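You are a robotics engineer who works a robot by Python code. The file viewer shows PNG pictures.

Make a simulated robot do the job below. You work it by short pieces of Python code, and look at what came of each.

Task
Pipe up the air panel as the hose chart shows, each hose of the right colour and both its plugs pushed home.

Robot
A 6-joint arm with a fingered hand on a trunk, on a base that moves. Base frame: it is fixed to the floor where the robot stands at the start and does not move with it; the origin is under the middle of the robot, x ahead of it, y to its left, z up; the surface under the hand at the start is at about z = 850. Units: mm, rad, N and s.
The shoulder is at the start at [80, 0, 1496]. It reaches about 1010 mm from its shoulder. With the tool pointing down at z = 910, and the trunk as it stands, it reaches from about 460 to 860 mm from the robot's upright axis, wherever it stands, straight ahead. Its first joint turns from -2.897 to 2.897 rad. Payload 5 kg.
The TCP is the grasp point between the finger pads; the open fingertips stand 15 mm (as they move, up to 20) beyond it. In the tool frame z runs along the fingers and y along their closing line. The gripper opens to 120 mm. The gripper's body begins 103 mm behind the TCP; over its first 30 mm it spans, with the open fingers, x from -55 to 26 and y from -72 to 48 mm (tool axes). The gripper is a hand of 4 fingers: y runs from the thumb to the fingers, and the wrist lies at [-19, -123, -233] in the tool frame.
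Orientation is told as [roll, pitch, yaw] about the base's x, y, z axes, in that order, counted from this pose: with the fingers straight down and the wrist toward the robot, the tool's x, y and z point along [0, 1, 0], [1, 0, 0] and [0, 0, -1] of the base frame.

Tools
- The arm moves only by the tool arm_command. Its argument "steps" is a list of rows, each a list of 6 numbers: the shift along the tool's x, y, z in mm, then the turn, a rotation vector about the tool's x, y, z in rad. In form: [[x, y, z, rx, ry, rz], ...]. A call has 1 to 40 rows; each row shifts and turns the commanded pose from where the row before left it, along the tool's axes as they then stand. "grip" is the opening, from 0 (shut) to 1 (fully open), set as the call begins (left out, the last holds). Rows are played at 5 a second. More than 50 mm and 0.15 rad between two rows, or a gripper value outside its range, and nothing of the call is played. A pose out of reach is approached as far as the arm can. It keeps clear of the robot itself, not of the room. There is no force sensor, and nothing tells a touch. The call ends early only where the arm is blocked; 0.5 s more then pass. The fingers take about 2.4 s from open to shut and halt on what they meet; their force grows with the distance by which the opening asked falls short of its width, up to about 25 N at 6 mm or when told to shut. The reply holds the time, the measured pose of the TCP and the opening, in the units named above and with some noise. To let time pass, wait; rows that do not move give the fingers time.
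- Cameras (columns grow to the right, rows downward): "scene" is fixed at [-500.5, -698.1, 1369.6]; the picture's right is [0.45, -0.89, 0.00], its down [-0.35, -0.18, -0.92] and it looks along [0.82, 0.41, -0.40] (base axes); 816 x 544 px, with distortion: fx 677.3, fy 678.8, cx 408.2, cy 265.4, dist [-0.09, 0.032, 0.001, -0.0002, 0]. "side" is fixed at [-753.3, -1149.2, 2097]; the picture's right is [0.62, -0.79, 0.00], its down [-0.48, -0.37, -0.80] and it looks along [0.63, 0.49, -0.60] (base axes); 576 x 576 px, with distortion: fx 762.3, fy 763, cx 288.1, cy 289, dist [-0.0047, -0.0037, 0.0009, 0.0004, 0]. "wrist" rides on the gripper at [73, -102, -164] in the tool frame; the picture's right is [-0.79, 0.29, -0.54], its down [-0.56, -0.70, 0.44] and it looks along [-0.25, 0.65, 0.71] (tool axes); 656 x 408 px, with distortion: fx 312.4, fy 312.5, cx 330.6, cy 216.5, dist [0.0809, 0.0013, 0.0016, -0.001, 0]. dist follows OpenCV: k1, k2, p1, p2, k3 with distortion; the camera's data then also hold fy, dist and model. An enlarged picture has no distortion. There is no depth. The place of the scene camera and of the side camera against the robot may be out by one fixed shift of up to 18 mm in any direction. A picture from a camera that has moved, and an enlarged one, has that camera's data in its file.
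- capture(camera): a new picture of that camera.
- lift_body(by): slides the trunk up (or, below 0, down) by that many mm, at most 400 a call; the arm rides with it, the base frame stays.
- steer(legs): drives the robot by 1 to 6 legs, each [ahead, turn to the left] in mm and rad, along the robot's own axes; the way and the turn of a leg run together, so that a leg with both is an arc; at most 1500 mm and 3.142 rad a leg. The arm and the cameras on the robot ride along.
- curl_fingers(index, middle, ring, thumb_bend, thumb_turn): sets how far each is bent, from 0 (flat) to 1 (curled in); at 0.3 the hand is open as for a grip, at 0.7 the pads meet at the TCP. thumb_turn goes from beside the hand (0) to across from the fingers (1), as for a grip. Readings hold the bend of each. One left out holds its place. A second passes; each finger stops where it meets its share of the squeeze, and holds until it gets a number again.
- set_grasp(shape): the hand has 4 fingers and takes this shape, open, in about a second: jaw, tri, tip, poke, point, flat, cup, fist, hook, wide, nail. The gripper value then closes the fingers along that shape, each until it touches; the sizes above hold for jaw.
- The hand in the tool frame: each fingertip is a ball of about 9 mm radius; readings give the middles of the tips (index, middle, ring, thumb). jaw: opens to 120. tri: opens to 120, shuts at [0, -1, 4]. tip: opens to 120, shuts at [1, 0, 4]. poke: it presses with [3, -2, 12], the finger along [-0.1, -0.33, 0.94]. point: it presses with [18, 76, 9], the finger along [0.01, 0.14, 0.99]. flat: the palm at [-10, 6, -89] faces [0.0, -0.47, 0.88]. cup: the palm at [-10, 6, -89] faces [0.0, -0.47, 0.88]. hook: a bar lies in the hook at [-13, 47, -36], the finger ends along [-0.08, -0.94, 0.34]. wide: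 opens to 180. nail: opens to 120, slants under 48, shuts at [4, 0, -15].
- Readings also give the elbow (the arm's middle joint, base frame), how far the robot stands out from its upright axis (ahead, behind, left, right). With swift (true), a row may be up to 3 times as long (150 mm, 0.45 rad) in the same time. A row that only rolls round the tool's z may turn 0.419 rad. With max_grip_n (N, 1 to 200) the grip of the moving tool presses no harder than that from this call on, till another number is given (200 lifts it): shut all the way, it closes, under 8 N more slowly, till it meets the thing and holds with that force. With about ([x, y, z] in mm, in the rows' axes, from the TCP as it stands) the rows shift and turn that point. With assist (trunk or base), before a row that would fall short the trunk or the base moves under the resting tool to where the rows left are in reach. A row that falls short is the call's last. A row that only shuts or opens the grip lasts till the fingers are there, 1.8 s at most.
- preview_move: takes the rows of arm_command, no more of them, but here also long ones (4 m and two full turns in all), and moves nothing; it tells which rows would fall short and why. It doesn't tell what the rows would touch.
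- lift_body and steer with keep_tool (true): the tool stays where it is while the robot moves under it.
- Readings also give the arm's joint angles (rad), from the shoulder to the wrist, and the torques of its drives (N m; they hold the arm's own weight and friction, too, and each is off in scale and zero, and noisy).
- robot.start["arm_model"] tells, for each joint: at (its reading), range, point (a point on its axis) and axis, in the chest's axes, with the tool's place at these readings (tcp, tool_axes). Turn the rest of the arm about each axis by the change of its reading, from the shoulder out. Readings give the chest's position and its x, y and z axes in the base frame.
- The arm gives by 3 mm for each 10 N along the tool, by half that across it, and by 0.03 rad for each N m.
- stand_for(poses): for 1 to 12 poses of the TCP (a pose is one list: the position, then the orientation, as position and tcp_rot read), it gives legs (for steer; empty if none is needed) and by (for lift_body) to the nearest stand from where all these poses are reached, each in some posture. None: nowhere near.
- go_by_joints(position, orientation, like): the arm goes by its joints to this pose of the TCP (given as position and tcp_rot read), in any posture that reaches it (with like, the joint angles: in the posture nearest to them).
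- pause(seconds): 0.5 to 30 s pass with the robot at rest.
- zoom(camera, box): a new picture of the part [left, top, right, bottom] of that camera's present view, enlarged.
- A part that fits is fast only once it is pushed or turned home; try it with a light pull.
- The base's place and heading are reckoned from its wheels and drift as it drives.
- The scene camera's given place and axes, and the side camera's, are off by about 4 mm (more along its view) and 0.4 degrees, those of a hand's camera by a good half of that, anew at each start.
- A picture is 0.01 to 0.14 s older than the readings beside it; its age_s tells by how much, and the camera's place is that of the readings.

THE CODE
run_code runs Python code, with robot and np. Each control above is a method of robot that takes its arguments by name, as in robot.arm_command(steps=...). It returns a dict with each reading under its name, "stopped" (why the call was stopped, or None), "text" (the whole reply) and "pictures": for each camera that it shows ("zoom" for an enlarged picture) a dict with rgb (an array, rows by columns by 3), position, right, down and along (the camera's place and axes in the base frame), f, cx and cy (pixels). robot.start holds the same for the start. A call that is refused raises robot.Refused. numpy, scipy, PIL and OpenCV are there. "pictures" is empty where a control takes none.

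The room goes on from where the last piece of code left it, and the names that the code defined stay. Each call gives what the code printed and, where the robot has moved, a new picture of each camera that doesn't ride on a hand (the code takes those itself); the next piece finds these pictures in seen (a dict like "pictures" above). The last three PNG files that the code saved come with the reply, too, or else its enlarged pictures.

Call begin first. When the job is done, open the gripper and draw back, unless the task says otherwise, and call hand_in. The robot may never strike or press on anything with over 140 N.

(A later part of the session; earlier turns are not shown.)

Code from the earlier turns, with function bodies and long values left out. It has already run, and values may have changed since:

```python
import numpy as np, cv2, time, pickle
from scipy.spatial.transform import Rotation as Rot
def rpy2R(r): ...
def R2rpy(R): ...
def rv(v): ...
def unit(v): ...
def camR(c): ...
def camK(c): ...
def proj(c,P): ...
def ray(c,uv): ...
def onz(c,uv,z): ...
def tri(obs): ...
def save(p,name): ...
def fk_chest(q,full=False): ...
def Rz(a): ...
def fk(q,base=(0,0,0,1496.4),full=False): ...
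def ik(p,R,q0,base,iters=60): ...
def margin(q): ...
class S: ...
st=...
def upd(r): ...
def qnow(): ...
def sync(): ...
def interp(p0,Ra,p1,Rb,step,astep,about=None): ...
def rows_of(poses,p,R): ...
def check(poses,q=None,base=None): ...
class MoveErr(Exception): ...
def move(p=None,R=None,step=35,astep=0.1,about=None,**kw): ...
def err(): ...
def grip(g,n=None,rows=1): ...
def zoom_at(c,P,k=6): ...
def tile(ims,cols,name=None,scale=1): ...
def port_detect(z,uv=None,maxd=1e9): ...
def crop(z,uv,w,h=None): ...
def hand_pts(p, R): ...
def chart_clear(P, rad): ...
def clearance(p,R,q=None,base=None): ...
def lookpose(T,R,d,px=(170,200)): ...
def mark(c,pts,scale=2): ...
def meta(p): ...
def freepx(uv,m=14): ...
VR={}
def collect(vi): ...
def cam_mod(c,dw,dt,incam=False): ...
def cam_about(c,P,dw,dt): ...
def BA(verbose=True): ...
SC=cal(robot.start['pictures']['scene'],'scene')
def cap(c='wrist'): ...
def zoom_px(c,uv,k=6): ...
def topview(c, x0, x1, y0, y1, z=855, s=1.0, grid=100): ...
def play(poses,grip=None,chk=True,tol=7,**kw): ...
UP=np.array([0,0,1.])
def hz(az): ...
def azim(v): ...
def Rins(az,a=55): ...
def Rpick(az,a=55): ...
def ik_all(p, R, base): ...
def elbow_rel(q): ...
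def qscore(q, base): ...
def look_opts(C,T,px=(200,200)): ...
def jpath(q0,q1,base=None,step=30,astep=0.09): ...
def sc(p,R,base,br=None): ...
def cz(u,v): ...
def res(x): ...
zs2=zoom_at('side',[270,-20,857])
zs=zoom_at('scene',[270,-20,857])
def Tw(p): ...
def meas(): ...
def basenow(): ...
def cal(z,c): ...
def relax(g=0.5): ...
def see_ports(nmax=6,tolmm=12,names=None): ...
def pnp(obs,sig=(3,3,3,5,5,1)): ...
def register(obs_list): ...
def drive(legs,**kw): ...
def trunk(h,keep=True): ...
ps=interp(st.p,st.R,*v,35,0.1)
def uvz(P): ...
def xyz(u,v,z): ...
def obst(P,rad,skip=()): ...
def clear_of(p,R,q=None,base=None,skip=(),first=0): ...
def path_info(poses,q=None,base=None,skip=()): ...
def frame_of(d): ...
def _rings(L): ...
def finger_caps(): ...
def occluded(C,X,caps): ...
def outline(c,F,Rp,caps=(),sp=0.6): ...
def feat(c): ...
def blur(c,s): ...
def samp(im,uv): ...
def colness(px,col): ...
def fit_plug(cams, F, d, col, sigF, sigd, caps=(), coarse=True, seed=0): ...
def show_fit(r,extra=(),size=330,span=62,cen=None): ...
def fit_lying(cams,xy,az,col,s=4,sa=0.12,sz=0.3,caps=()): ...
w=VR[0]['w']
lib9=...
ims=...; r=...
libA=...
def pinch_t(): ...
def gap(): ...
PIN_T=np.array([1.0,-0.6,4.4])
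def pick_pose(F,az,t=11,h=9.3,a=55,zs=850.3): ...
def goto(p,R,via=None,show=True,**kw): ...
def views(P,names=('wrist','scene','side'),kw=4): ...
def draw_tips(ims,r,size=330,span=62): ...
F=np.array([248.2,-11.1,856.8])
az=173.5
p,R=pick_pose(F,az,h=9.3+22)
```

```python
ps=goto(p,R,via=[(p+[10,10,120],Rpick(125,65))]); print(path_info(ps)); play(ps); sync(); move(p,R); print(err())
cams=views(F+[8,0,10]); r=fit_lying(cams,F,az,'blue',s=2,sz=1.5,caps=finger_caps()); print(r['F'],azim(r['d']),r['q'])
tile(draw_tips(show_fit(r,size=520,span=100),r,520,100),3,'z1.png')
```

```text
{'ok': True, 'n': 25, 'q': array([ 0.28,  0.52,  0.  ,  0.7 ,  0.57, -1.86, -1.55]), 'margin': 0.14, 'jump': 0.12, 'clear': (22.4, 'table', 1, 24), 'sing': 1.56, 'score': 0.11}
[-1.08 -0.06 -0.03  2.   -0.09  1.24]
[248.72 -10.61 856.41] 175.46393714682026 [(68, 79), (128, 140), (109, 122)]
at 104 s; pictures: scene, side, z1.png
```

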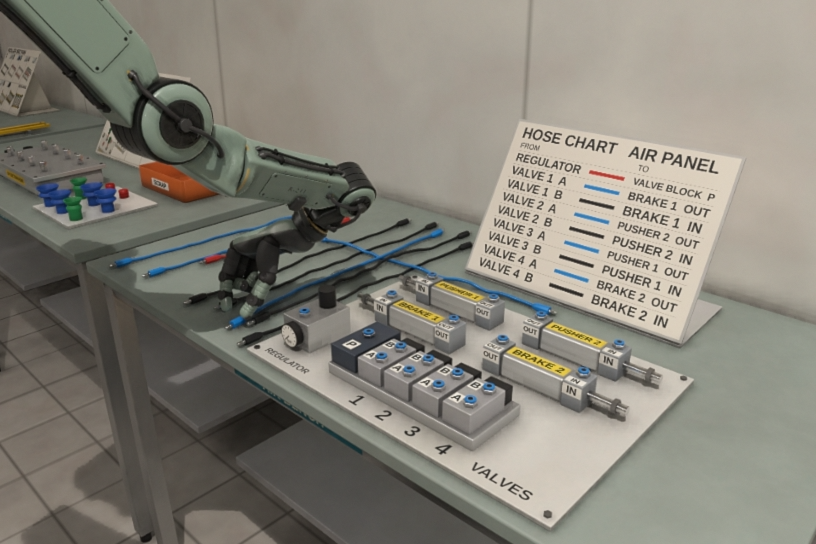

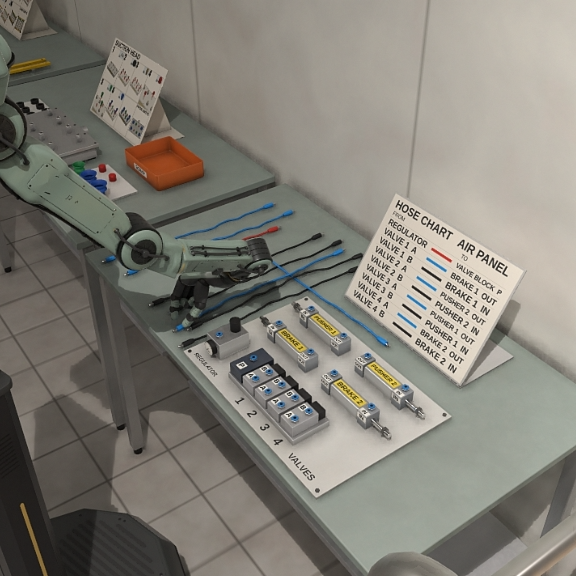

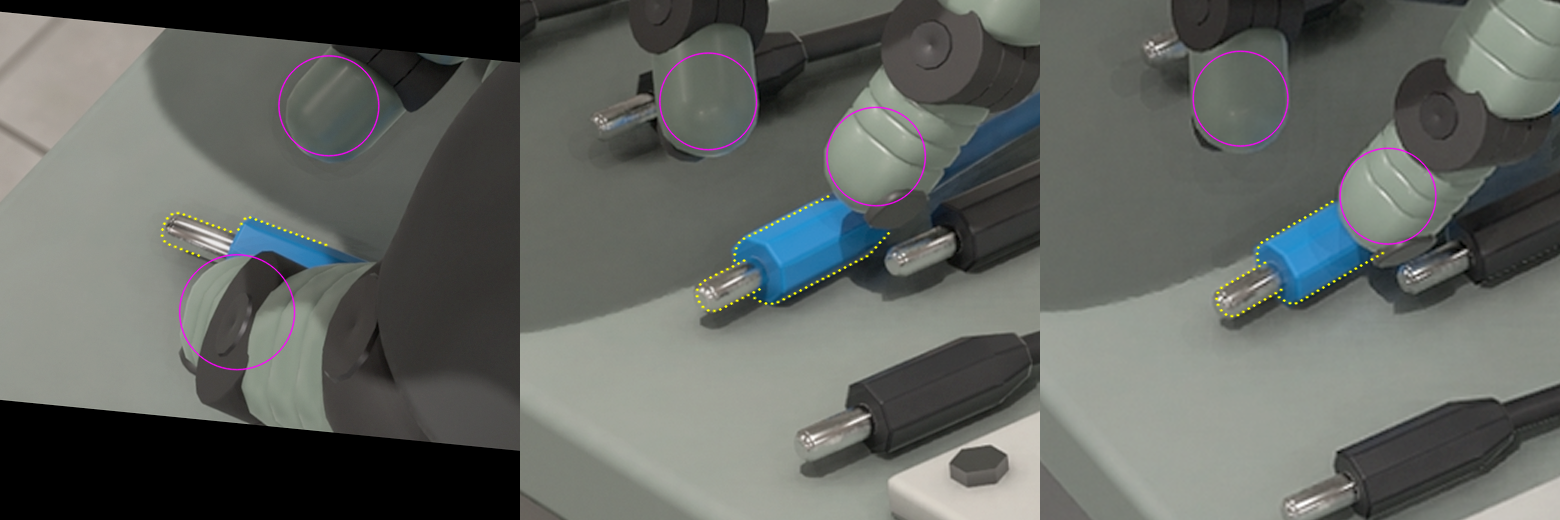

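```python
F=np.array([248.4,-10.9,856.6]); az=174
grip(0.16,rows=2); print(st.r['fingertips'],gap())
p,R=pick_pose(F,az,t=0,h=25); move(p,R,step=10)
def tipsw():
    p,R=meas(); ft=np.array(st.r['fingertips']); return p+R@ft[0],p+R@ft[3]
for h in (14,12,11,10,9,8):
    p,R=pick_pose(F,az,t=0,h=h); move(p,R,step=5); ft=st.r['fingertips']; print(h,err(),ft[0],ft[3],np.array(tipsw())[:,2],st.r['joint torques'])
cams=views(F+[0,0,3]); r=fit_lying(cams,F,az,'blue',s=2,sz=1.5,caps=finger_caps()); print(r['F'],azim(r['d']),r['q'])
tile(draw_tips(show_fit(r,size=520,span=70),r,520,70),3,'z1.png')
```

```text
[[2.0, 15.8, 5.6], [-11.6, -4.1, -56.1], [-32.7, -7.4, -66.1], [0.5, -17.1, 2.8]] 15.052987762076825
14 [-0.95  1.04  0.97 -0.35  6.21  0.51] [2.5, 18.3, 5.0] [0.2, -19.7, 4.1] [865.65 865.09] [0.04, 13.65, -0.32, 8.22, 0.93, -1.16, 0.08]
12 [-1.85  1.13  0.27  0.53  5.11  1.51] [2.5, 18.3, 5.0] [1.6, -18.6, 4.2] [862.96 863.1 ] [-0.1, 13.49, -0.51, 8.26, 0.81, -1.01, 0.03]
11 [-0.55  0.14  1.27 -1.46  5.31  1.51] [2.5, 18.3, 5.0] [1.6, -18.6, 4.2] [862.93 863.13] [-0.44, 12.49, -0.51, 7.33, 0.69, -0.61, -0.05]
10 [-2.25  1.23  2.27 -2.35  6.41  1.5 ] [0.5, 17.6, 5.3] [1.0, -19.8, 3.5] [861.51 863.38] [0.17, 13.36, -0.42, 7.26, 0.49, 0.04, -0.19]
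9 [ 0.15  1.04  3.27 -6.33  6.83  1.49] [2.3, 20.0, 5.8] [1.4, -19.2, 3.7] [862.06 863.53] [0.74, 12.41, -0.49, 6.66, 0.34, 0.17, -0.28]
8 [ 0.35  1.14  3.97 -6.33  6.83  1.49] [2.3, 20.0, 5.8] [1.5, -18.6, 3.4] [861.76 863.53] [-0.01, 11.7, -0.5, 7.12, 0.31, 0.69, -0.36]
[249.01 -12.18 857.61] 174.71231590586413 [(63, 69), (54, 78), (57, 80)]
at 110 s; pictures: scene, side, z1.png
```

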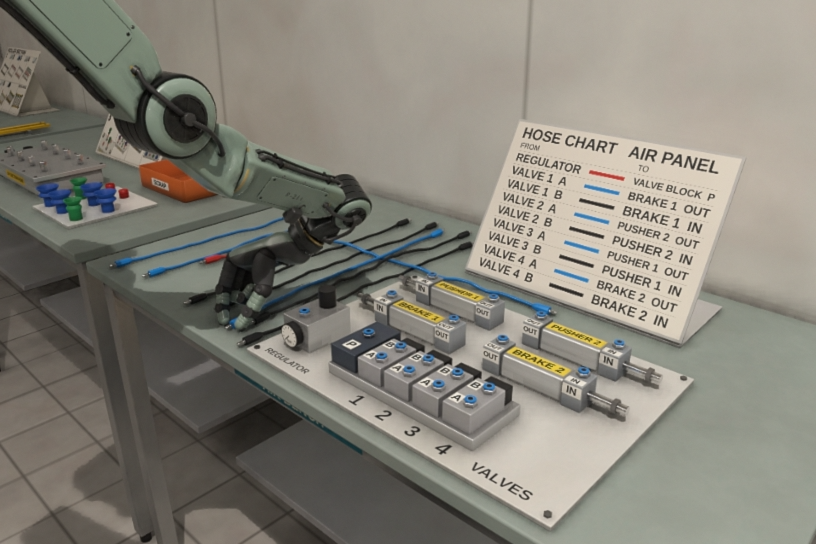

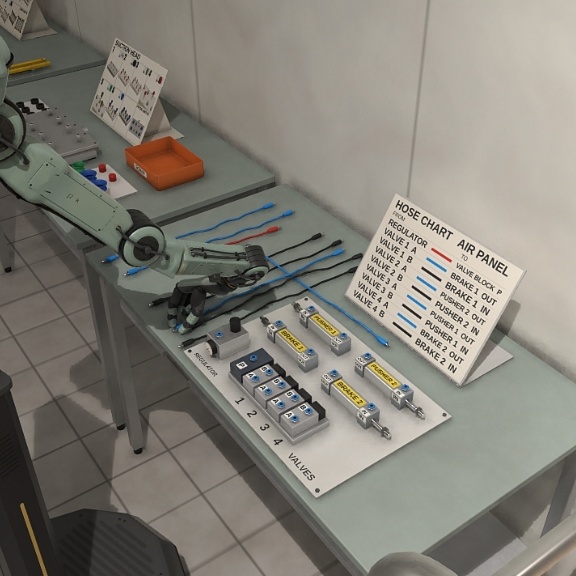

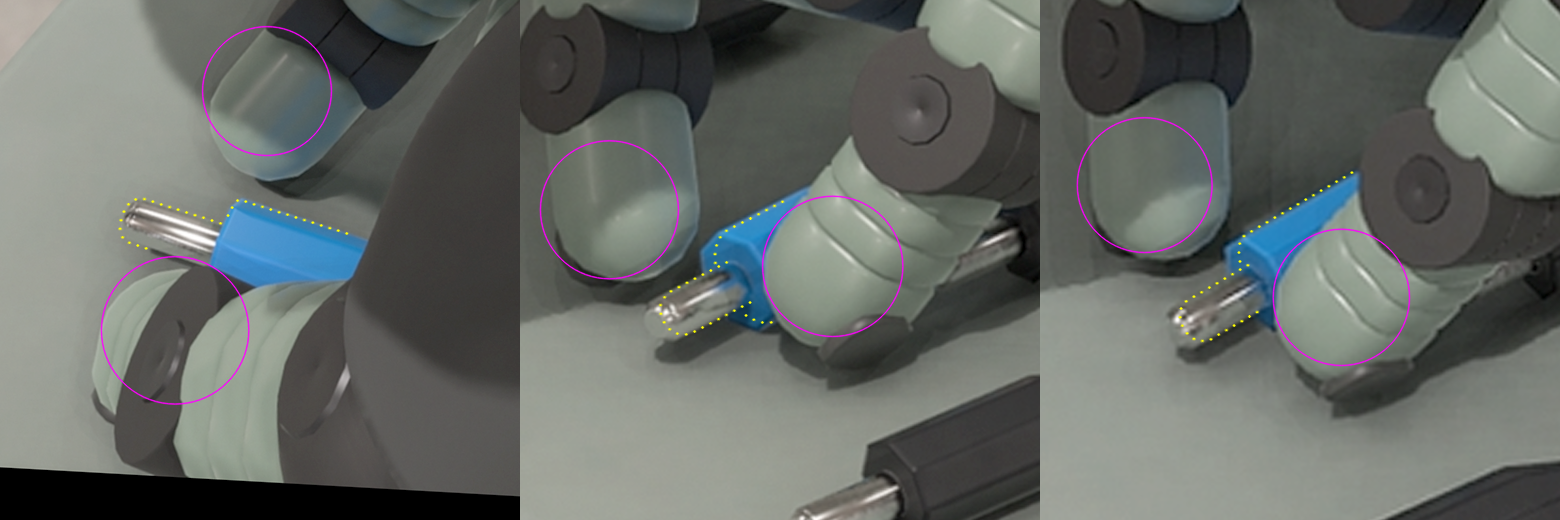

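```python
p,R=pick_pose(F,az,t=0,h=12.5); move(p,R,step=5)
p,R=pick_pose(F,az,t=10,h=12.5); move(p,R,step=4); print(err(),st.r['joint torques'])
p,R=pick_pose(F,az,t=10,h=11.2); move(p,R,step=4); print(err(),st.r['joint torques'])
grip(0.0,n=200,rows=5); print(err(),st.r['joint torques'],st.r['fingertips'],st.r['gripper_width'],st.r['bend'])
cams=views(F+[5,0,3]); r=fit_lying(cams,F,az,'blue',s=2,sz=1.5,caps=finger_caps()); print(r['F'],azim(r['d']),r['q'])
ims=draw_tips(show_fit(r,size=450,span=70),r,450,70)
move(st.p+[0,0,25],step=6); print(err(),st.r['joint torques'],st.r['fingertips'],st.r['gripper_width'],st.r['bend'])
cams=views(F+[5,0,28]); r=fit_plug(cams,F+[0,0,25],hz(az),'blue',np.eye(3)*2.5,np.c_[UP*0.1,np.cross(UP,hz(az))*0.15],finger_caps()); print(r['F'],r['d'],r['q'])
ims+=draw_tips(show_fit(r,size=450,span=70),r,450,70); tile(ims,3,'z1.png')
p,R=meas(); print(R.T@(r['F']-p),R.T@r['d'])
```

```text
[-2.29  0.1   0.67 -3.45  5.52  1.5 ] [0.32, 14.27, -0.43, 7.25, 0.77, -0.45, -0.12]
[-1.49  0.41  1.87 -4.33  6.62  0.5 ] [-0.58, 13.16, -0.44, 7.32, 0.87, -0.43, -0.07]
[ 0.21 -1.19  4.97 -1.25  7.3   1.5 ] [0.32, 12.06, -0.47, 5.87, -0.19, 0.96, -0.36] [[2.8, 5.0, 4.0], [-10.9, -3.8, -62.5], [-32.9, -7.4, -71.3], [4.6, -8.0, 2.1]] 3.9 [0.71, 0.97, 0.99, 0.68, 1.0]
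[248.54 -11.99 855.94] 178.2305670669894 [(29, 35), (98, 108), (82, 110)]
[-1.9   1.1   1.17 -0.25  7.2   1.51] [-0.15, 14.35, -0.49, 8.35, 0.97, -0.99, 0.01] [[4.4, 0.6, 4.3], [-10.4, -4.2, -57.6], [-32.3, -8.6, -67.0], [-0.3, -8.8, 3.6]] 0.0 [0.7, 0.94, 0.96, 0.7, 1.0]
[248.56 -13.89 861.65] [-0.91  0.18 -0.37] [(23, 45), (50, 143), (44, 133)]
[-7.97 -4.41 29.98] [0.54 0.08 0.84]
at 118 s; pictures: scene, side, z1.png
```

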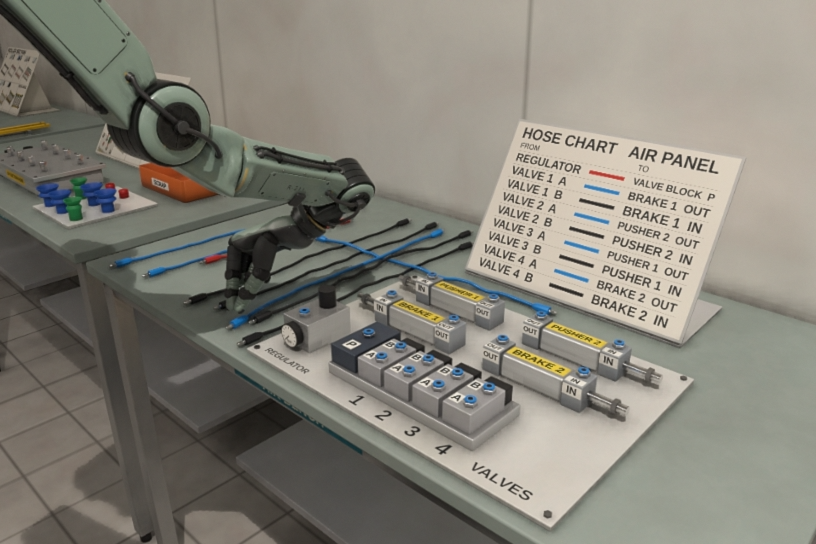

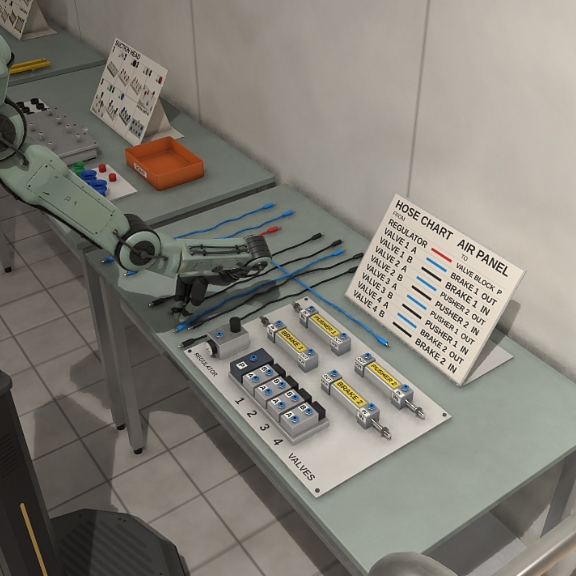

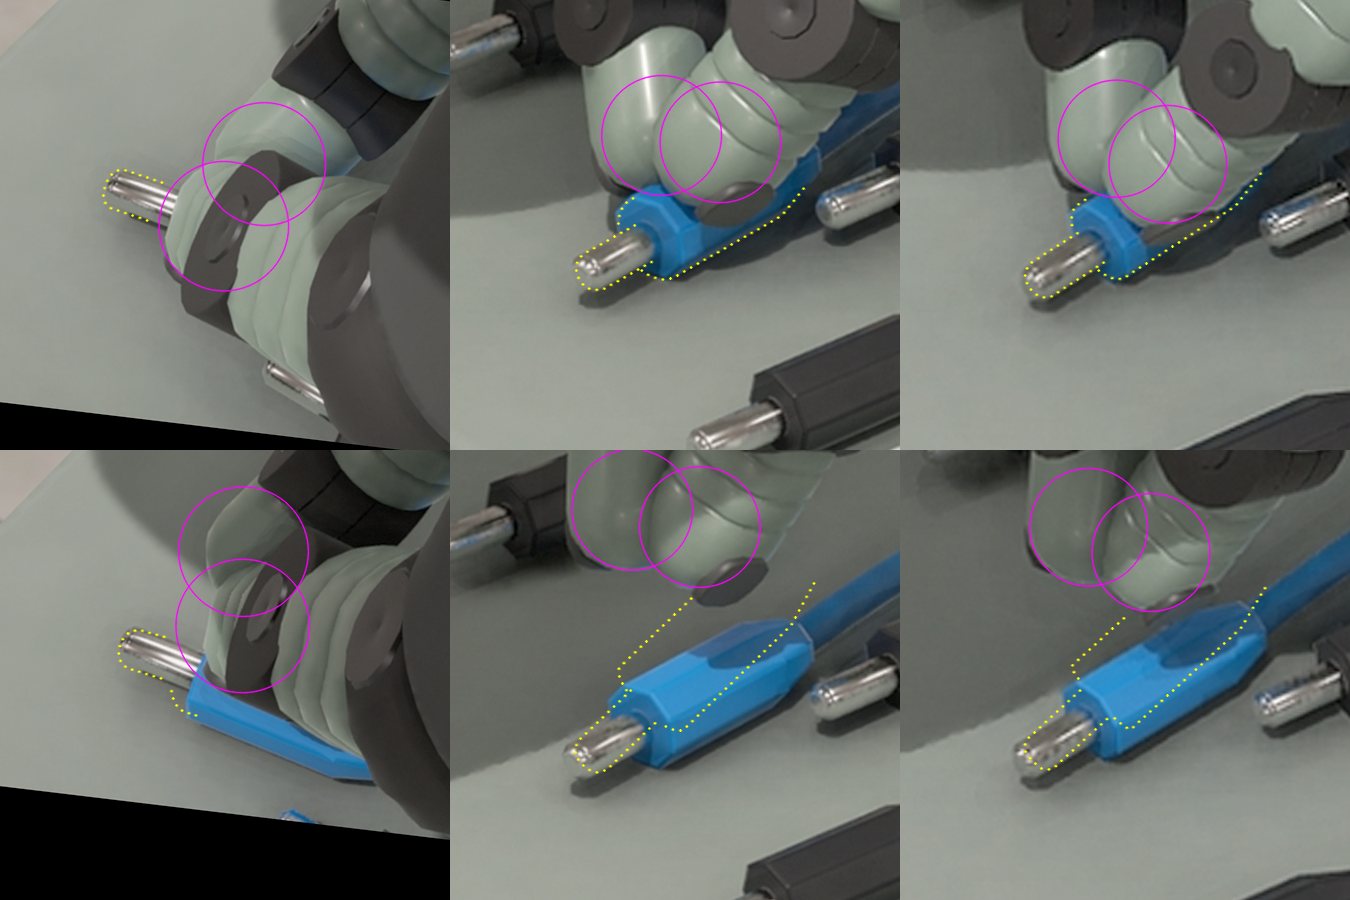

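```python
grip(0.11,rows=5)
P=np.array([180,-330,1150.]); L=unit(P-SC['position'])
def Rview(ax_tool,up_tool):
    return Rot.align_vectors([L,unit(UP-(UP@L)*L)],[unit(ax_tool),unit(up_tool)],weights=[1e3,1])[0].as_matrix()
a=np.radians(55); dT=np.array([np.sin(a),0,np.cos(a)]); uT=np.array([np.cos(a),0,-np.sin(a)])
for n,R in [('alongy',Rview([0,1,0],uT)),('alongx',Rview([1,0,0],[0,0,-1])),('alongd',Rview(dT,uT)),('against_d',Rview(-dT,[0,-1,0]))]:
    print(n,[(q,round(qscore(q,basenow()),2)) for q in ik_all(P,R,basenow())])
p,R=pick_pose(F,az,h=31)
ps=goto(P,Rview([0,1,0],uT),via=[(p+[10,10,120],Rpick(125,65))]); print(path_info(ps)); play(ps); sync()
def toolview(size=700,span=130,cen=(0,0,-25),k=5):
    p,R=meas(); C=p+R@np.array(cen,float); z=zoom_at('scene',C,k); kk=z['f']/((C-z['position'])@z['along']); s=size/(span*kk); u0=proj(z,C)
    M=np.c_[np.eye(2)*s,size/2-s*u0]; im=cv2.warpAffine(z['rgb'],M,(size,size),flags=cv2.INTER_CUBIC); im=(255*(im/255.)**0.7).astype(np.uint8)
    Lt=R.T@unit(C-z['position']); e=[i for i in range(3) if i!=np.abs(Lt).argmax()]
    for i in range(-60,61,10):
        for j in range(-90,31,10):
            v=np.zeros(3); v[e[0]]=i; v[e[1]]=j; u=s*(proj(z,p+R@v)-u0)+size/2
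            cv2.drawMarker(im,(int(round(u[0])),int(round(u[1]))),(255,0,255) if i and j else (255,255,0),cv2.MARKER_CROSS,5,1)
    return im
im1=toolview(); print(st.r['fingertips'])
upd(robot.set_grasp(shape='nail')); grip(0.11,rows=12); im2=toolview(); print(st.r['fingertips']); tile([im1,im2],2,'z1.png')
```

```text
alongy [(array([ 1.  ,  0.6 ,  0.  ,  1.42,  0.67, -2.4 , -0.8 ]), np.float64(-0.43)), (array([ 1.  ,  0.6 ,  0.  ,  1.42, -2.47,  2.4 ,  2.34]), np.float64(-0.43))]
alongx [(array([ 0.62,  0.12,  0.  ,  2.27, -0.5 , -1.83,  0.08]), np.float64(0.14)), (array([ 0.62,  0.12,  0.  ,  2.27,  2.64,  1.83, -3.06]), np.float64(-0.09))]
alongd [(array([ 1.03,  0.02,  0.  ,  2.35,  0.24, -1.68,  0.25]), np.float64(0.19)), (array([ 1.03,  0.02,  0.  ,  2.35, -2.9 ,  1.68, -2.89]), np.float64(-0.07))]
against_d [(array([ 0.23,  0.02,  0.  ,  1.89, -1.13, -1.73, -2.13]), np.float64(0.25)), (array([0.23, 0.02, 0.  , 1.89, 2.01, 1.73, 1.01]), np.float64(0.25))]
{'ok': False, 'i': 15, 'n': 25, 'q': array([ 0.67,  0.28,  0.  ,  1.64,  0.74, -2.01, -0.75])}
Traceback (most recent call last):
  File "code34", line 9, in <module>
    ps=goto(P,Rview([0,1,0],uT),via=[(p+[10,10,120],Rpick(125,65))]); print(path_info(ps)); play(ps); sync()
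                                                                                            ~~~~^^^^
MoveErr: not reachable (False, 15, array([ 0.67,  0.28,  0.  ,  1.64,  0.74, -2.01, -0.75]), np.float64(0.033625028500906096), np.float64(0.11281436992814742)) of 25
at 121 s; pictures: scene, side
```

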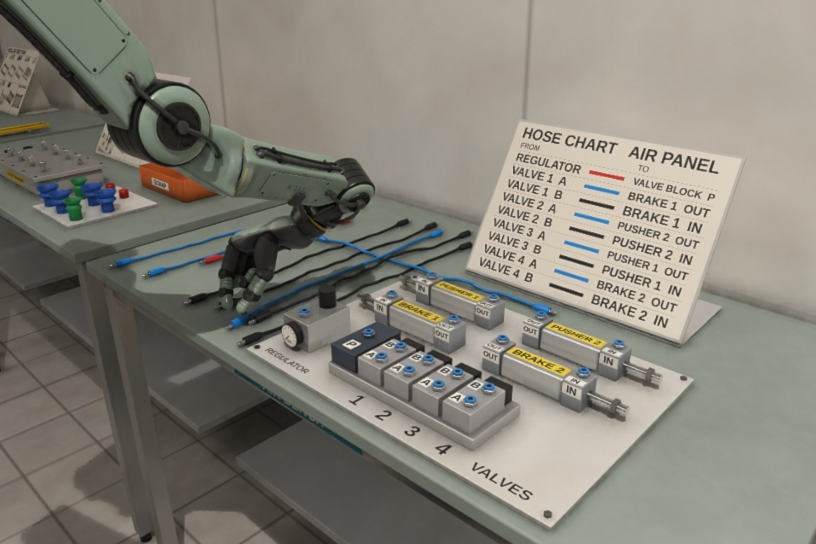

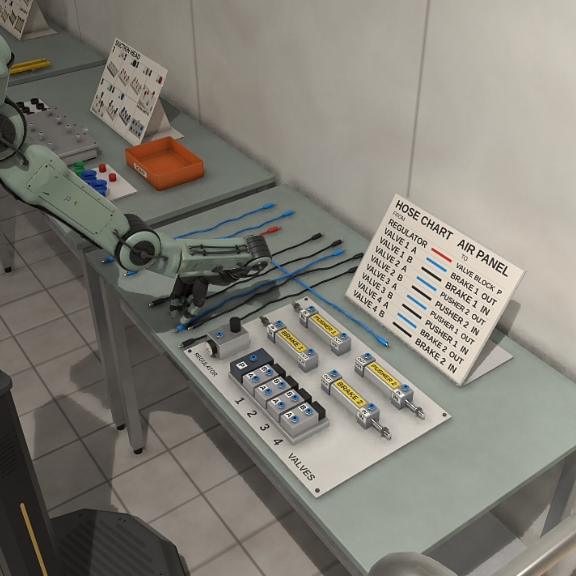

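```python
def toolview(size=700,span=130,cen=(0,0,-25),k=5):
    p,R=meas(); C=p+R@np.array(cen,float); z=zoom_at('scene',C,k); kk=z['f']/((C-z['position'])@z['along']); s=size/(span*kk); u0=proj(z,C)
    e0=proj(z,C-R[:,2])-u0; an=np.arctan2(e0[0],-e0[1]); A=s*np.array([[np.cos(an),np.sin(an)],[-np.sin(an),np.cos(an)]])
    M=np.c_[A,size/2-A@u0]; im=cv2.warpAffine(z['rgb'],M,(size,size),flags=cv2.INTER_CUBIC); im=(255*(im/255.)**0.7).astype(np.uint8)
    Lt=R.T@unit(C-z['position']); e=[i for i in range(3) if i!=np.abs(Lt).argmax()]
    for i in range(-60,61,10):
        for j in range(-90,31,10):
            v=np.zeros(3); v[e[0]]=i; v[e[1]]=j; u=A@(proj(z,p+R@v)-u0)+size/2
            cv2.drawMarker(im,(int(round(u[0])),int(round(u[1]))),(255,0,255) if i and j else (255,255,0),cv2.MARKER_CROSS,5,1)
    return im
Ry=Rview([0,1,0],[-1,0,-0.3]); Rx=Rview([1,0,0],[0,0,-1])
ps=goto(P,Ry,via=[(p+[10,10,120],Rpick(125,65))]); print(path_info(ps)); play(ps); sync(); move(P,Ry)
im1=toolview(); print(st.r['fingertips'])
upd(robot.set_grasp(shape='nail')); grip(0.11,rows=12); im2=toolview(); print(st.r['fingertips'])
ps=goto(P,Rx); print(path_info(ps)); play(ps); sync(); move(P,Rx)
im4=toolview(); upd(robot.set_grasp(shape='tip')); grip(0.11,rows=12); im3=toolview()
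tile([im1,im2],2,'z1.png'); tile([im3,im4],2,'z2.png')
```

```text
{'ok': True, 'n': 33, 'q': array([ 1.02, -0.36,  0.  ,  2.36,  0.61, -0.98, -2.24]), 'margin': 0.13, 'jump': 0.11, 'clear': (29.4, 'table', 0, 0), 'sing': 0.98, 'score': 0.02}
[[2.5, 15.8, 4.4], [-10.7, -3.9, -55.0], [-31.9, -8.4, -65.3], [1.0, -17.1, 3.1]]
[[4.3, 16.1, -15.3], [-12.6, -4.9, -56.2], [-32.9, -7.7, -65.1], [1.7, -16.6, -15.4]]
{'ok': True, 'n': 25, 'q': array([ 0.62,  0.12,  0.  ,  2.27, -0.5 , -1.83,  0.08]), 'margin': 0.17, 'jump': 0.13, 'clear': (174.5, '1A', 0, 9), 'sing': 1.02, 'score': 0.02}
at 146 s; pictures: scene, side, z1.png, z2.png
```

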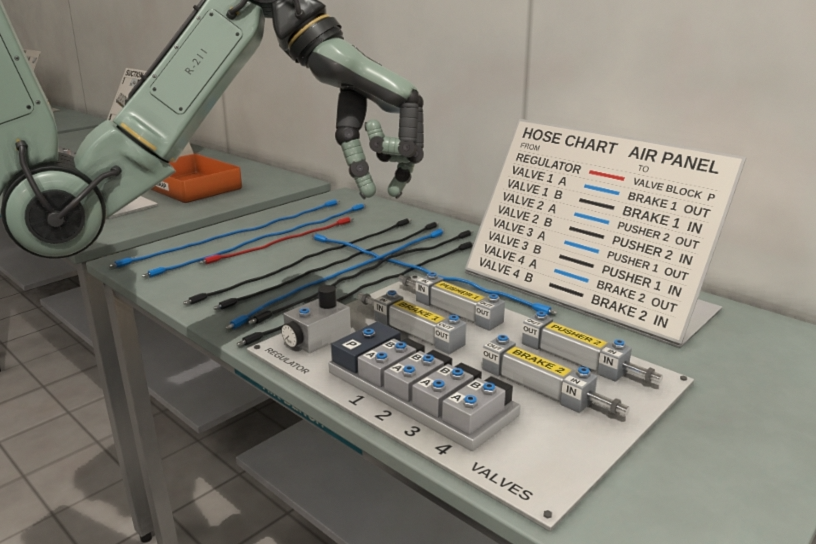

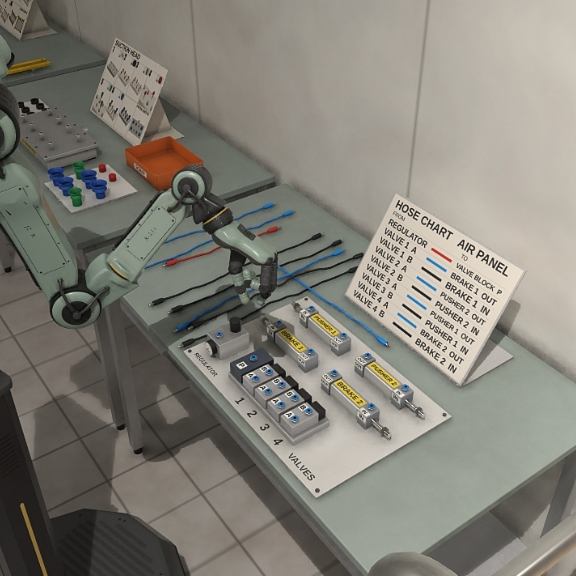

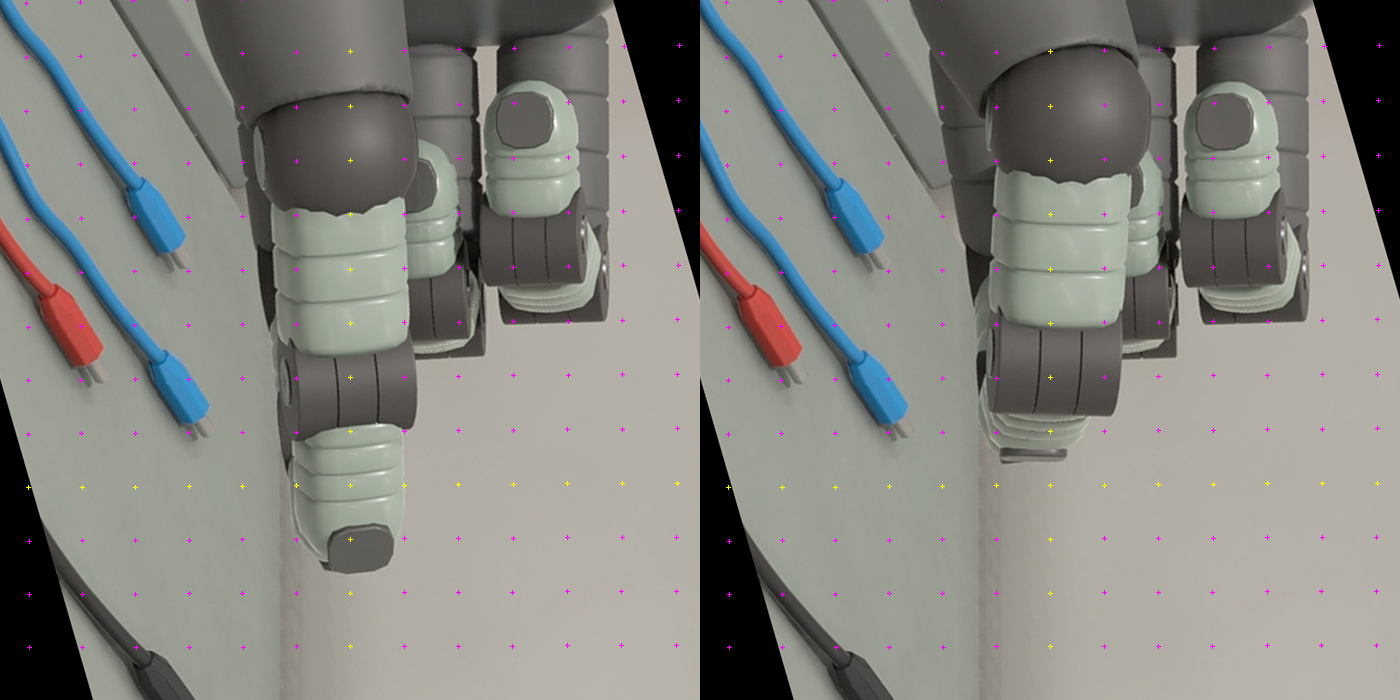

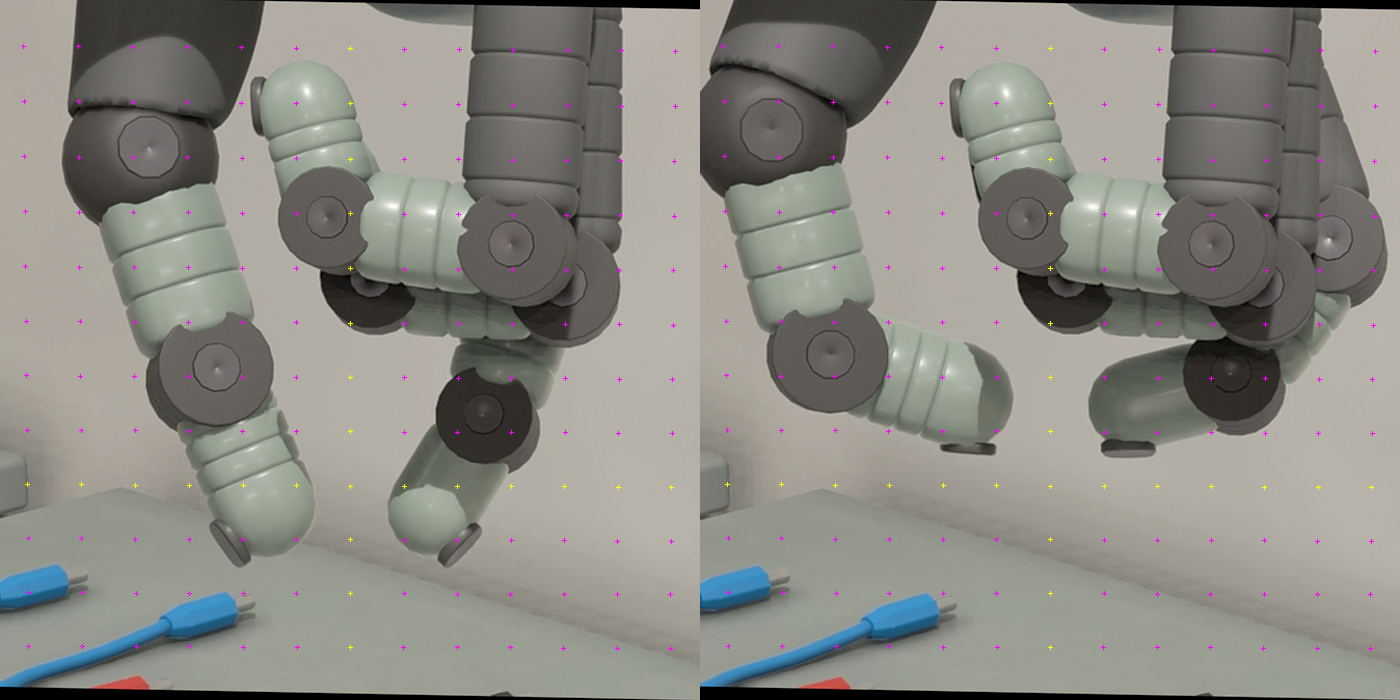

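```python
HS=np.array([[1,16,4.5,9],[0,-16,4.5,9],[2,25,-14,10],[0,-25,-21,11.5],[3,45,-42,11],[0,-38,-60,14],[0,-35,-88,19],[5,38,-95,18],[-13,4,-37,11],[-15,40,-35,11],[-34,-4,-48,11],[-38,30,-43,12],[-40,30,-90,15],
 [-15,-10,-115,35],[-19,-50,-135,40],[-19,-85,-180,42],[-19,-123,-233,55],[74,-106,-169,20],[45,-95,-170,8]],float)
grip(0.17,rows=3)
cams=views(F,('scene','side')); r=fit_lying(cams,F,az,'blue',s=2); print(r['F'],azim(r['d']),r['q']); F=r['F']; az=azim(r['d'])
p,R=pick_pose(F,az,t=10,h=30)
ps=goto(p,R,via=[(p+[10,10,120],Rpick(125,65))]); print(path_info(ps)); play(ps); sync(); move(p,R); relax()
p,R=pick_pose(F,az,t=10,h=15); move(p,R,step=8); print(err(),st.r['joint torques'])
p,R=pick_pose(F,az,t=10,h=10.5); move(p,R,step=3); print(err(),st.r['joint torques'])
def snap(P,d,col,size=450,span=70,sF=2.0,sd=0.12):
    cams=views(P-5*d); Rp=frame_of(d); r=fit_plug(cams,P,d,col,np.eye(3)*sF,Rp[:,:2]*sd,finger_caps()); p,R=meas()
    print('F',r['F'],'d',r['d'],r['q'],'tool',R.T@(r['F']-p),R.T@r['d'],'w',st.r['gripper_width'],st.r['fingertips'][0],st.r['fingertips'][3])
    return r,draw_tips(show_fit(r,size=size,span=span),r,size,span)
grip(0.0,n=4,rows=10); print(err(),st.r['joint torques'])
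r,ims=snap(F,hz(az),'blue')
move(st.p+[0,0,24],step=6); print(err(),st.r['joint torques'])
r,im2=snap(F+[0,0,22],hz(az),'blue'); tile(ims+im2,3,'z1.png')
```

```text
[248.03 -12.03 856.66] 174.25745140745286 [(146, 154), (133, 157)]
{'ok': True, 'n': 33, 'q': array([ 0.28,  0.53,  0.  ,  0.67,  0.56, -1.86, -1.57]), 'margin': 0.15, 'jump': 0.12, 'clear': (20.6, 'table', 1, 32), 'sing': 1.76, 'score': 0.12}
[-0.73  0.57 -1.23 -0.58  4.21  1.02] [-0.19, 14.38, -0.34, 7.97, 0.89, -1.06, 0.05]
[ 0.98 -0.52  1.37 -3.87  1.53  0.02] [-0.3, 12.56, -0.43, 6.7, 0.48, -0.54, -0.07]
[ 0.28 -1.52 -0.13 -8.84  2.02  2.01] [-0.73, 12.88, -0.39, 6.31, 0.91, -0.42, -0.09]
F [246.11 -15.22 857.93] d [-1.    0.07  0.02] [(50, 102), (90, 103), (95, 110)] tool [ 9.26 -2.4  13.57] [ 0.83 -0.03  0.55] w 9.3 [2.5, 11.5, 5.2] [2.9, -15.2, 4.0]
[-0.83  0.57  0.07 -4.07 -0.46  0.02] [0.38, 14.42, -0.51, 8.35, 0.99, -0.98, 0.03]
F [246.65 -13.89 864.27] d [-0.92  0.07 -0.38] [(23, 48), (62, 138), (42, 122)] tool [-2.35 -2.98 27.2 ] [ 0.54 -0.03  0.84] w 0.2 [2.9, 8.0, 5.2] [-0.2, -9.0, 4.0]
at 160 s; pictures: scene, side, z1.png
```

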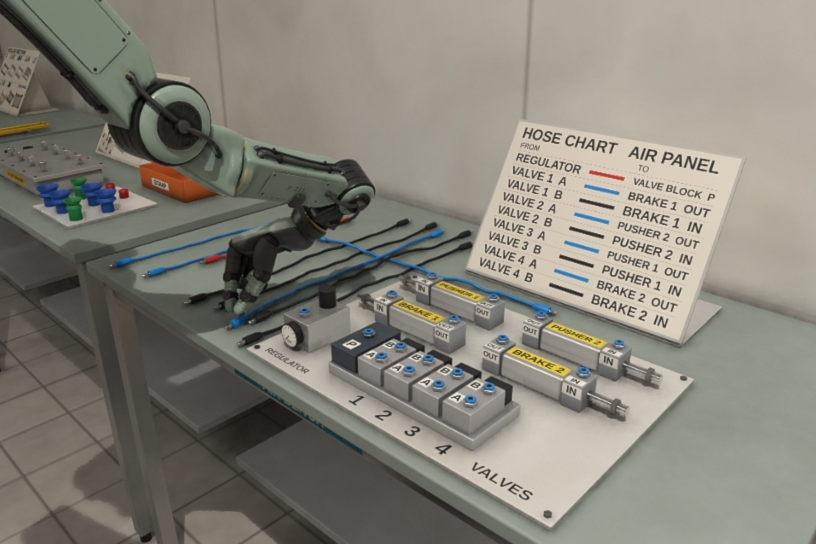

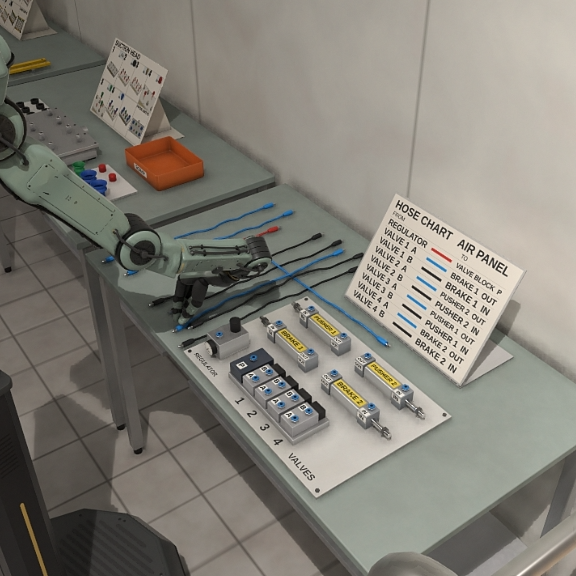

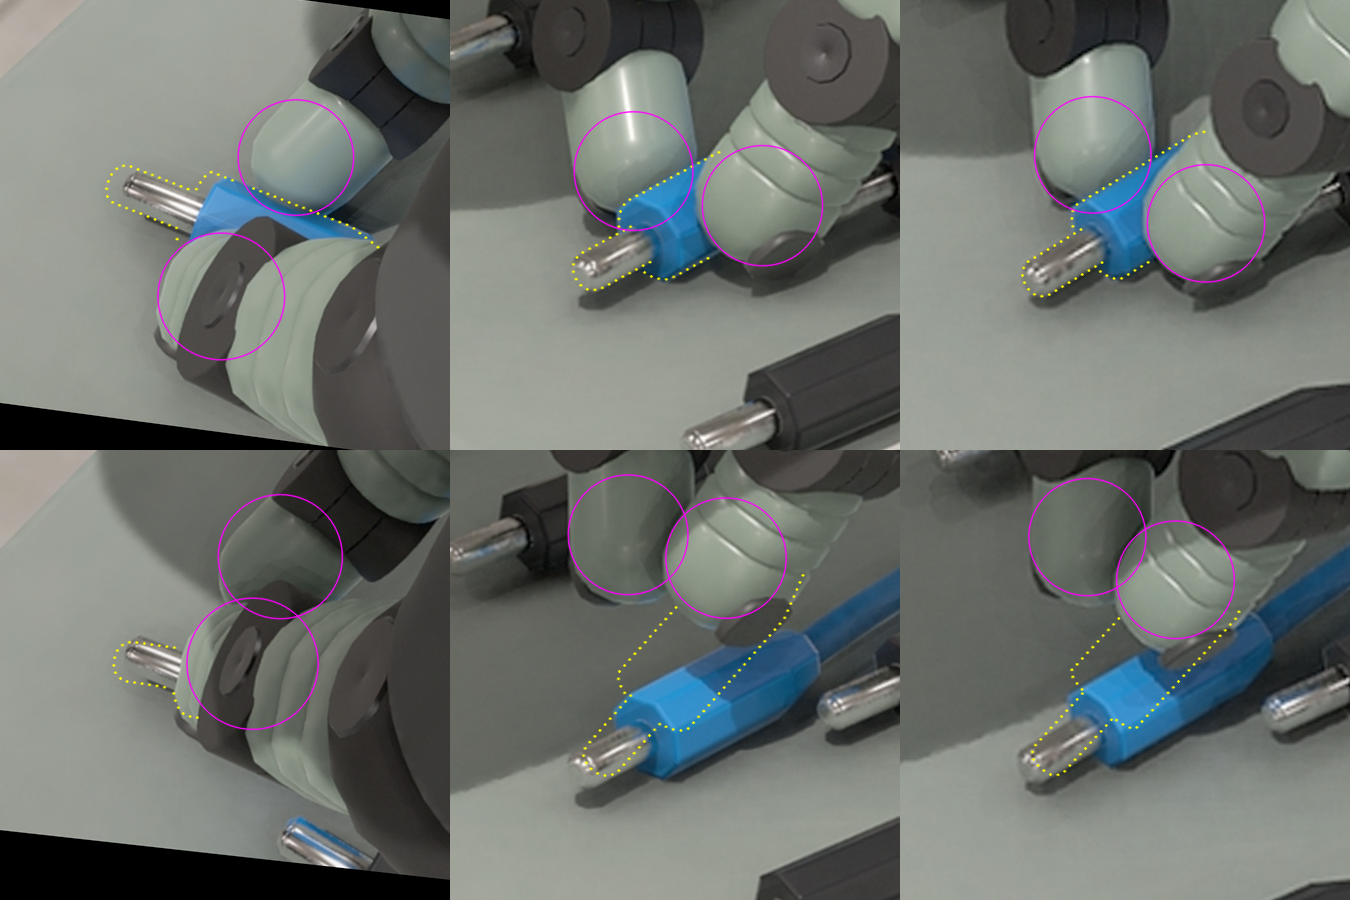

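```python
NAIL_T=np.array([3.5,0,-15.3])
def nail_pose(F,az,t=11,h=9.8,a=90,zs=850.3):
    R=Rpick(az,a); C=np.array([F[0],F[1],zs+h])-t*hz(az); return C-R@NAIL_T,R
p,R=nail_pose(F,az,h=50); print([(q,qscore(q,basenow())) for q in ik_all(*nail_pose(F,az),basenow())])
ps=interp(st.p,st.R,p,R,20,0.08); print(path_info(ps)); play(ps)
upd(robot.set_grasp(shape='nail')); grip(0.18,n=200,rows=12); print(st.r['fingertips'],gap())
cams=views(F,('scene','side')); r=fit_lying(cams,F,az,'blue',s=2); print(r['F'],azim(r['d']),r['q']); F=r['F']; az=azim(r['d'])
sync(); p,R=nail_pose(F,az,t=8,h=28); move(p,R,step=10); relax()
r,ims=snap(F,hz(az),'blue',span=110); tile(ims,3,'z1.png')
```

```text
[(array([ 0.34,  0.1 ,  0.  ,  1.35,  0.63, -1.62, -1.83]), np.float64(0.35383226399219736)), (array([ 0.34,  0.1 ,  0.  ,  1.35, -2.52,  1.62,  1.31]), np.float64(0.3157966538316692))]
{'ok': True, 'n': 8, 'q': array([ 0.34,  0.09,  0.  ,  1.5 ,  0.63, -1.72, -1.76]), 'margin': 0.11, 'jump': 0.16, 'clear': (21.5, 'table', 0, 7), 'sing': 1.72, 'score': 0.08}
[[4.7, 20.5, -15.0], [-11.3, -4.4, -54.9], [-33.4, -8.5, -64.7], [3.2, -20.9, -17.1]] 23.480356796922564
[247.51 -10.87 856.82] 173.32843040714593 [(151, 156), (131, 157)]
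F [247.99 -10.55 856.63] d [-1.    0.05  0.07] [(85, 102), (106, 130), (92, 107)] tool [ 9.32 -0.64  7.59] [ 1.   -0.07 -0.07] w 22.0 [4.7, 20.5, -15.0] [3.2, -20.9, -17.1]
at 168 s; pictures: scene, side, z1.png
```

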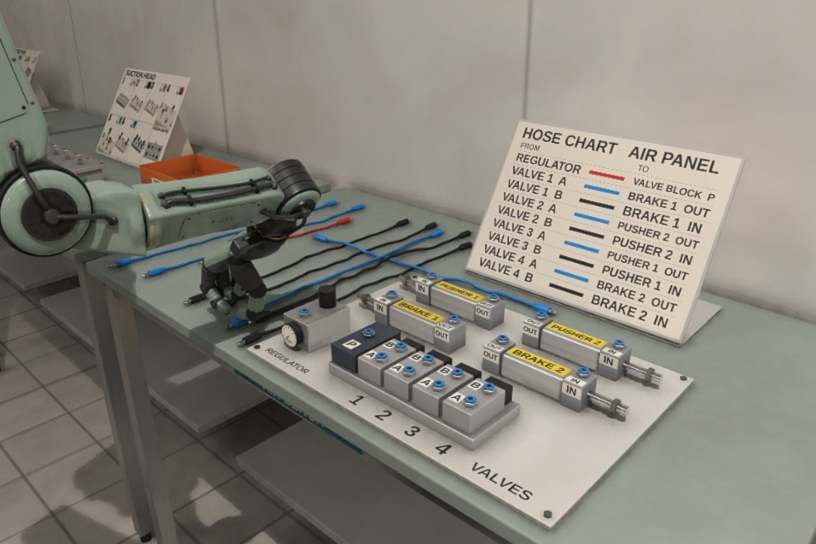

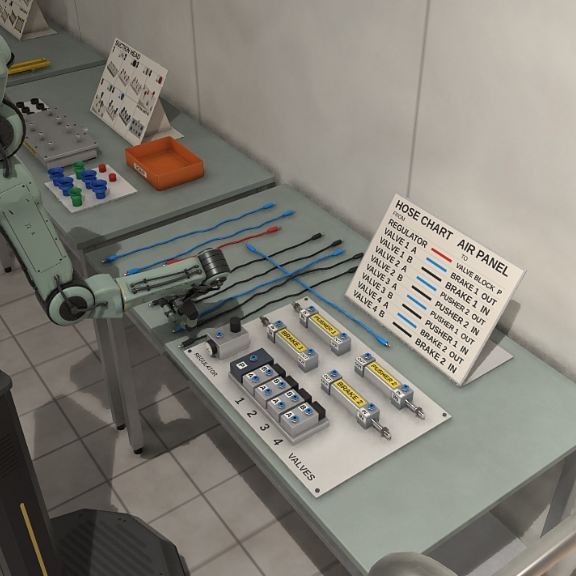

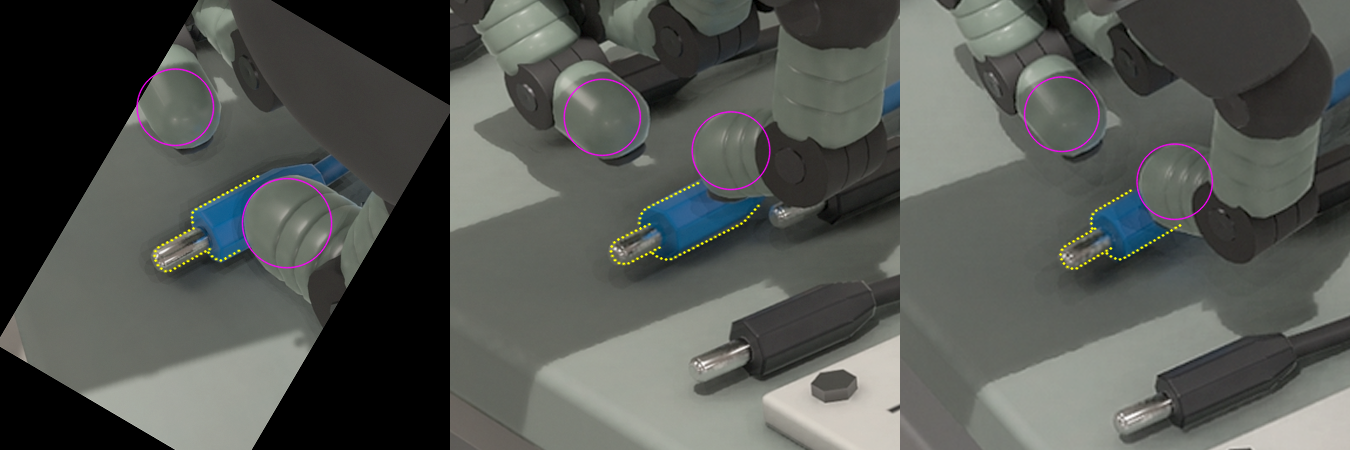

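```python
F=np.array([247.8,-10.7,856.6]); az=174
move(*nail_pose(F,az,t=-2,h=20),step=8); move(*nail_pose(F,az,t=-2,h=12.5),step=4); print(err(),st.r['joint torques'])
move(*nail_pose(F,az,t=10,h=12),step=4); print(err(),st.r['joint torques'])
for h in (10.5,9.5,8.5):
    move(*nail_pose(F,az,t=10,h=h),step=4); print(err(),st.r['joint torques'])
grip(0.0,n=5,rows=10); print(err(),st.r['joint torques'])
r,ims=snap(F,hz(az),'blue')
move(st.p+[0,0,24],step=8); print(err(),st.r['joint torques'])
r,im2=snap(F+[0,0,22],hz(az),'blue'); tile(ims+im2,3,'z1.png')
```

```text
[ 0.45 -0.86  0.4  -1.99  0.21 -4.49] [0.03, 8.43, -0.39, 10.17, 1.14, -0.28, 0.07]
[ 1.11  0.82  0.4  -1.99  0.21 -4.49] [-0.31, 8.92, -0.43, 10.41, 1.19, -0.3, 0.15]
[ 0.11  1.12  0.3  -1.99  0.21 -4.49] [0.08, 9.07, -0.54, 10.8, 1.18, -0.28, 0.11]
[ 1.31  0.22  0.1  -1.99  0.21 -4.49] [0.52, 8.95, -0.58, 10.23, 1.1, -0.37, 0.05]
[ 1.21  0.62  0.6  -1.99  0.21 -4.49] [0.22, 8.65, -0.44, 9.82, 0.86, -0.26, 0.08]
[ 0.61  0.22  0.   -1.99  0.21 -4.49] [0.06, 8.72, -0.5, 10.54, 1.09, -0.25, 0.07]
F [248.57 -10.42 855.66] d [-0.99  0.1   0.01] [(73, 83), (93, 101), (29, 89)] tool [ 13.35  -0.01 -12.16] [ 1.   -0.01 -0.01] w 9.4 [5.6, 12.1, -14.5] [3.4, -14.6, -17.1]
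[ 0.31  0.32  0.4  -1.99  0.21 -4.49] [0.23, 9.08, -0.47, 11.29, 1.21, -0.4, 0.13]
F [249.74 -10.02 878.67] d [-0.99  0.13 -0.01] [(63, 69), (75, 95), (34, 81)] tool [ 11.93   0.45 -10.77] [1.   0.02 0.01] w 9.3 [5.6, 12.1, -14.5] [3.4, -14.6, -17.1]
at 179 s; pictures: scene, side, z1.png
```

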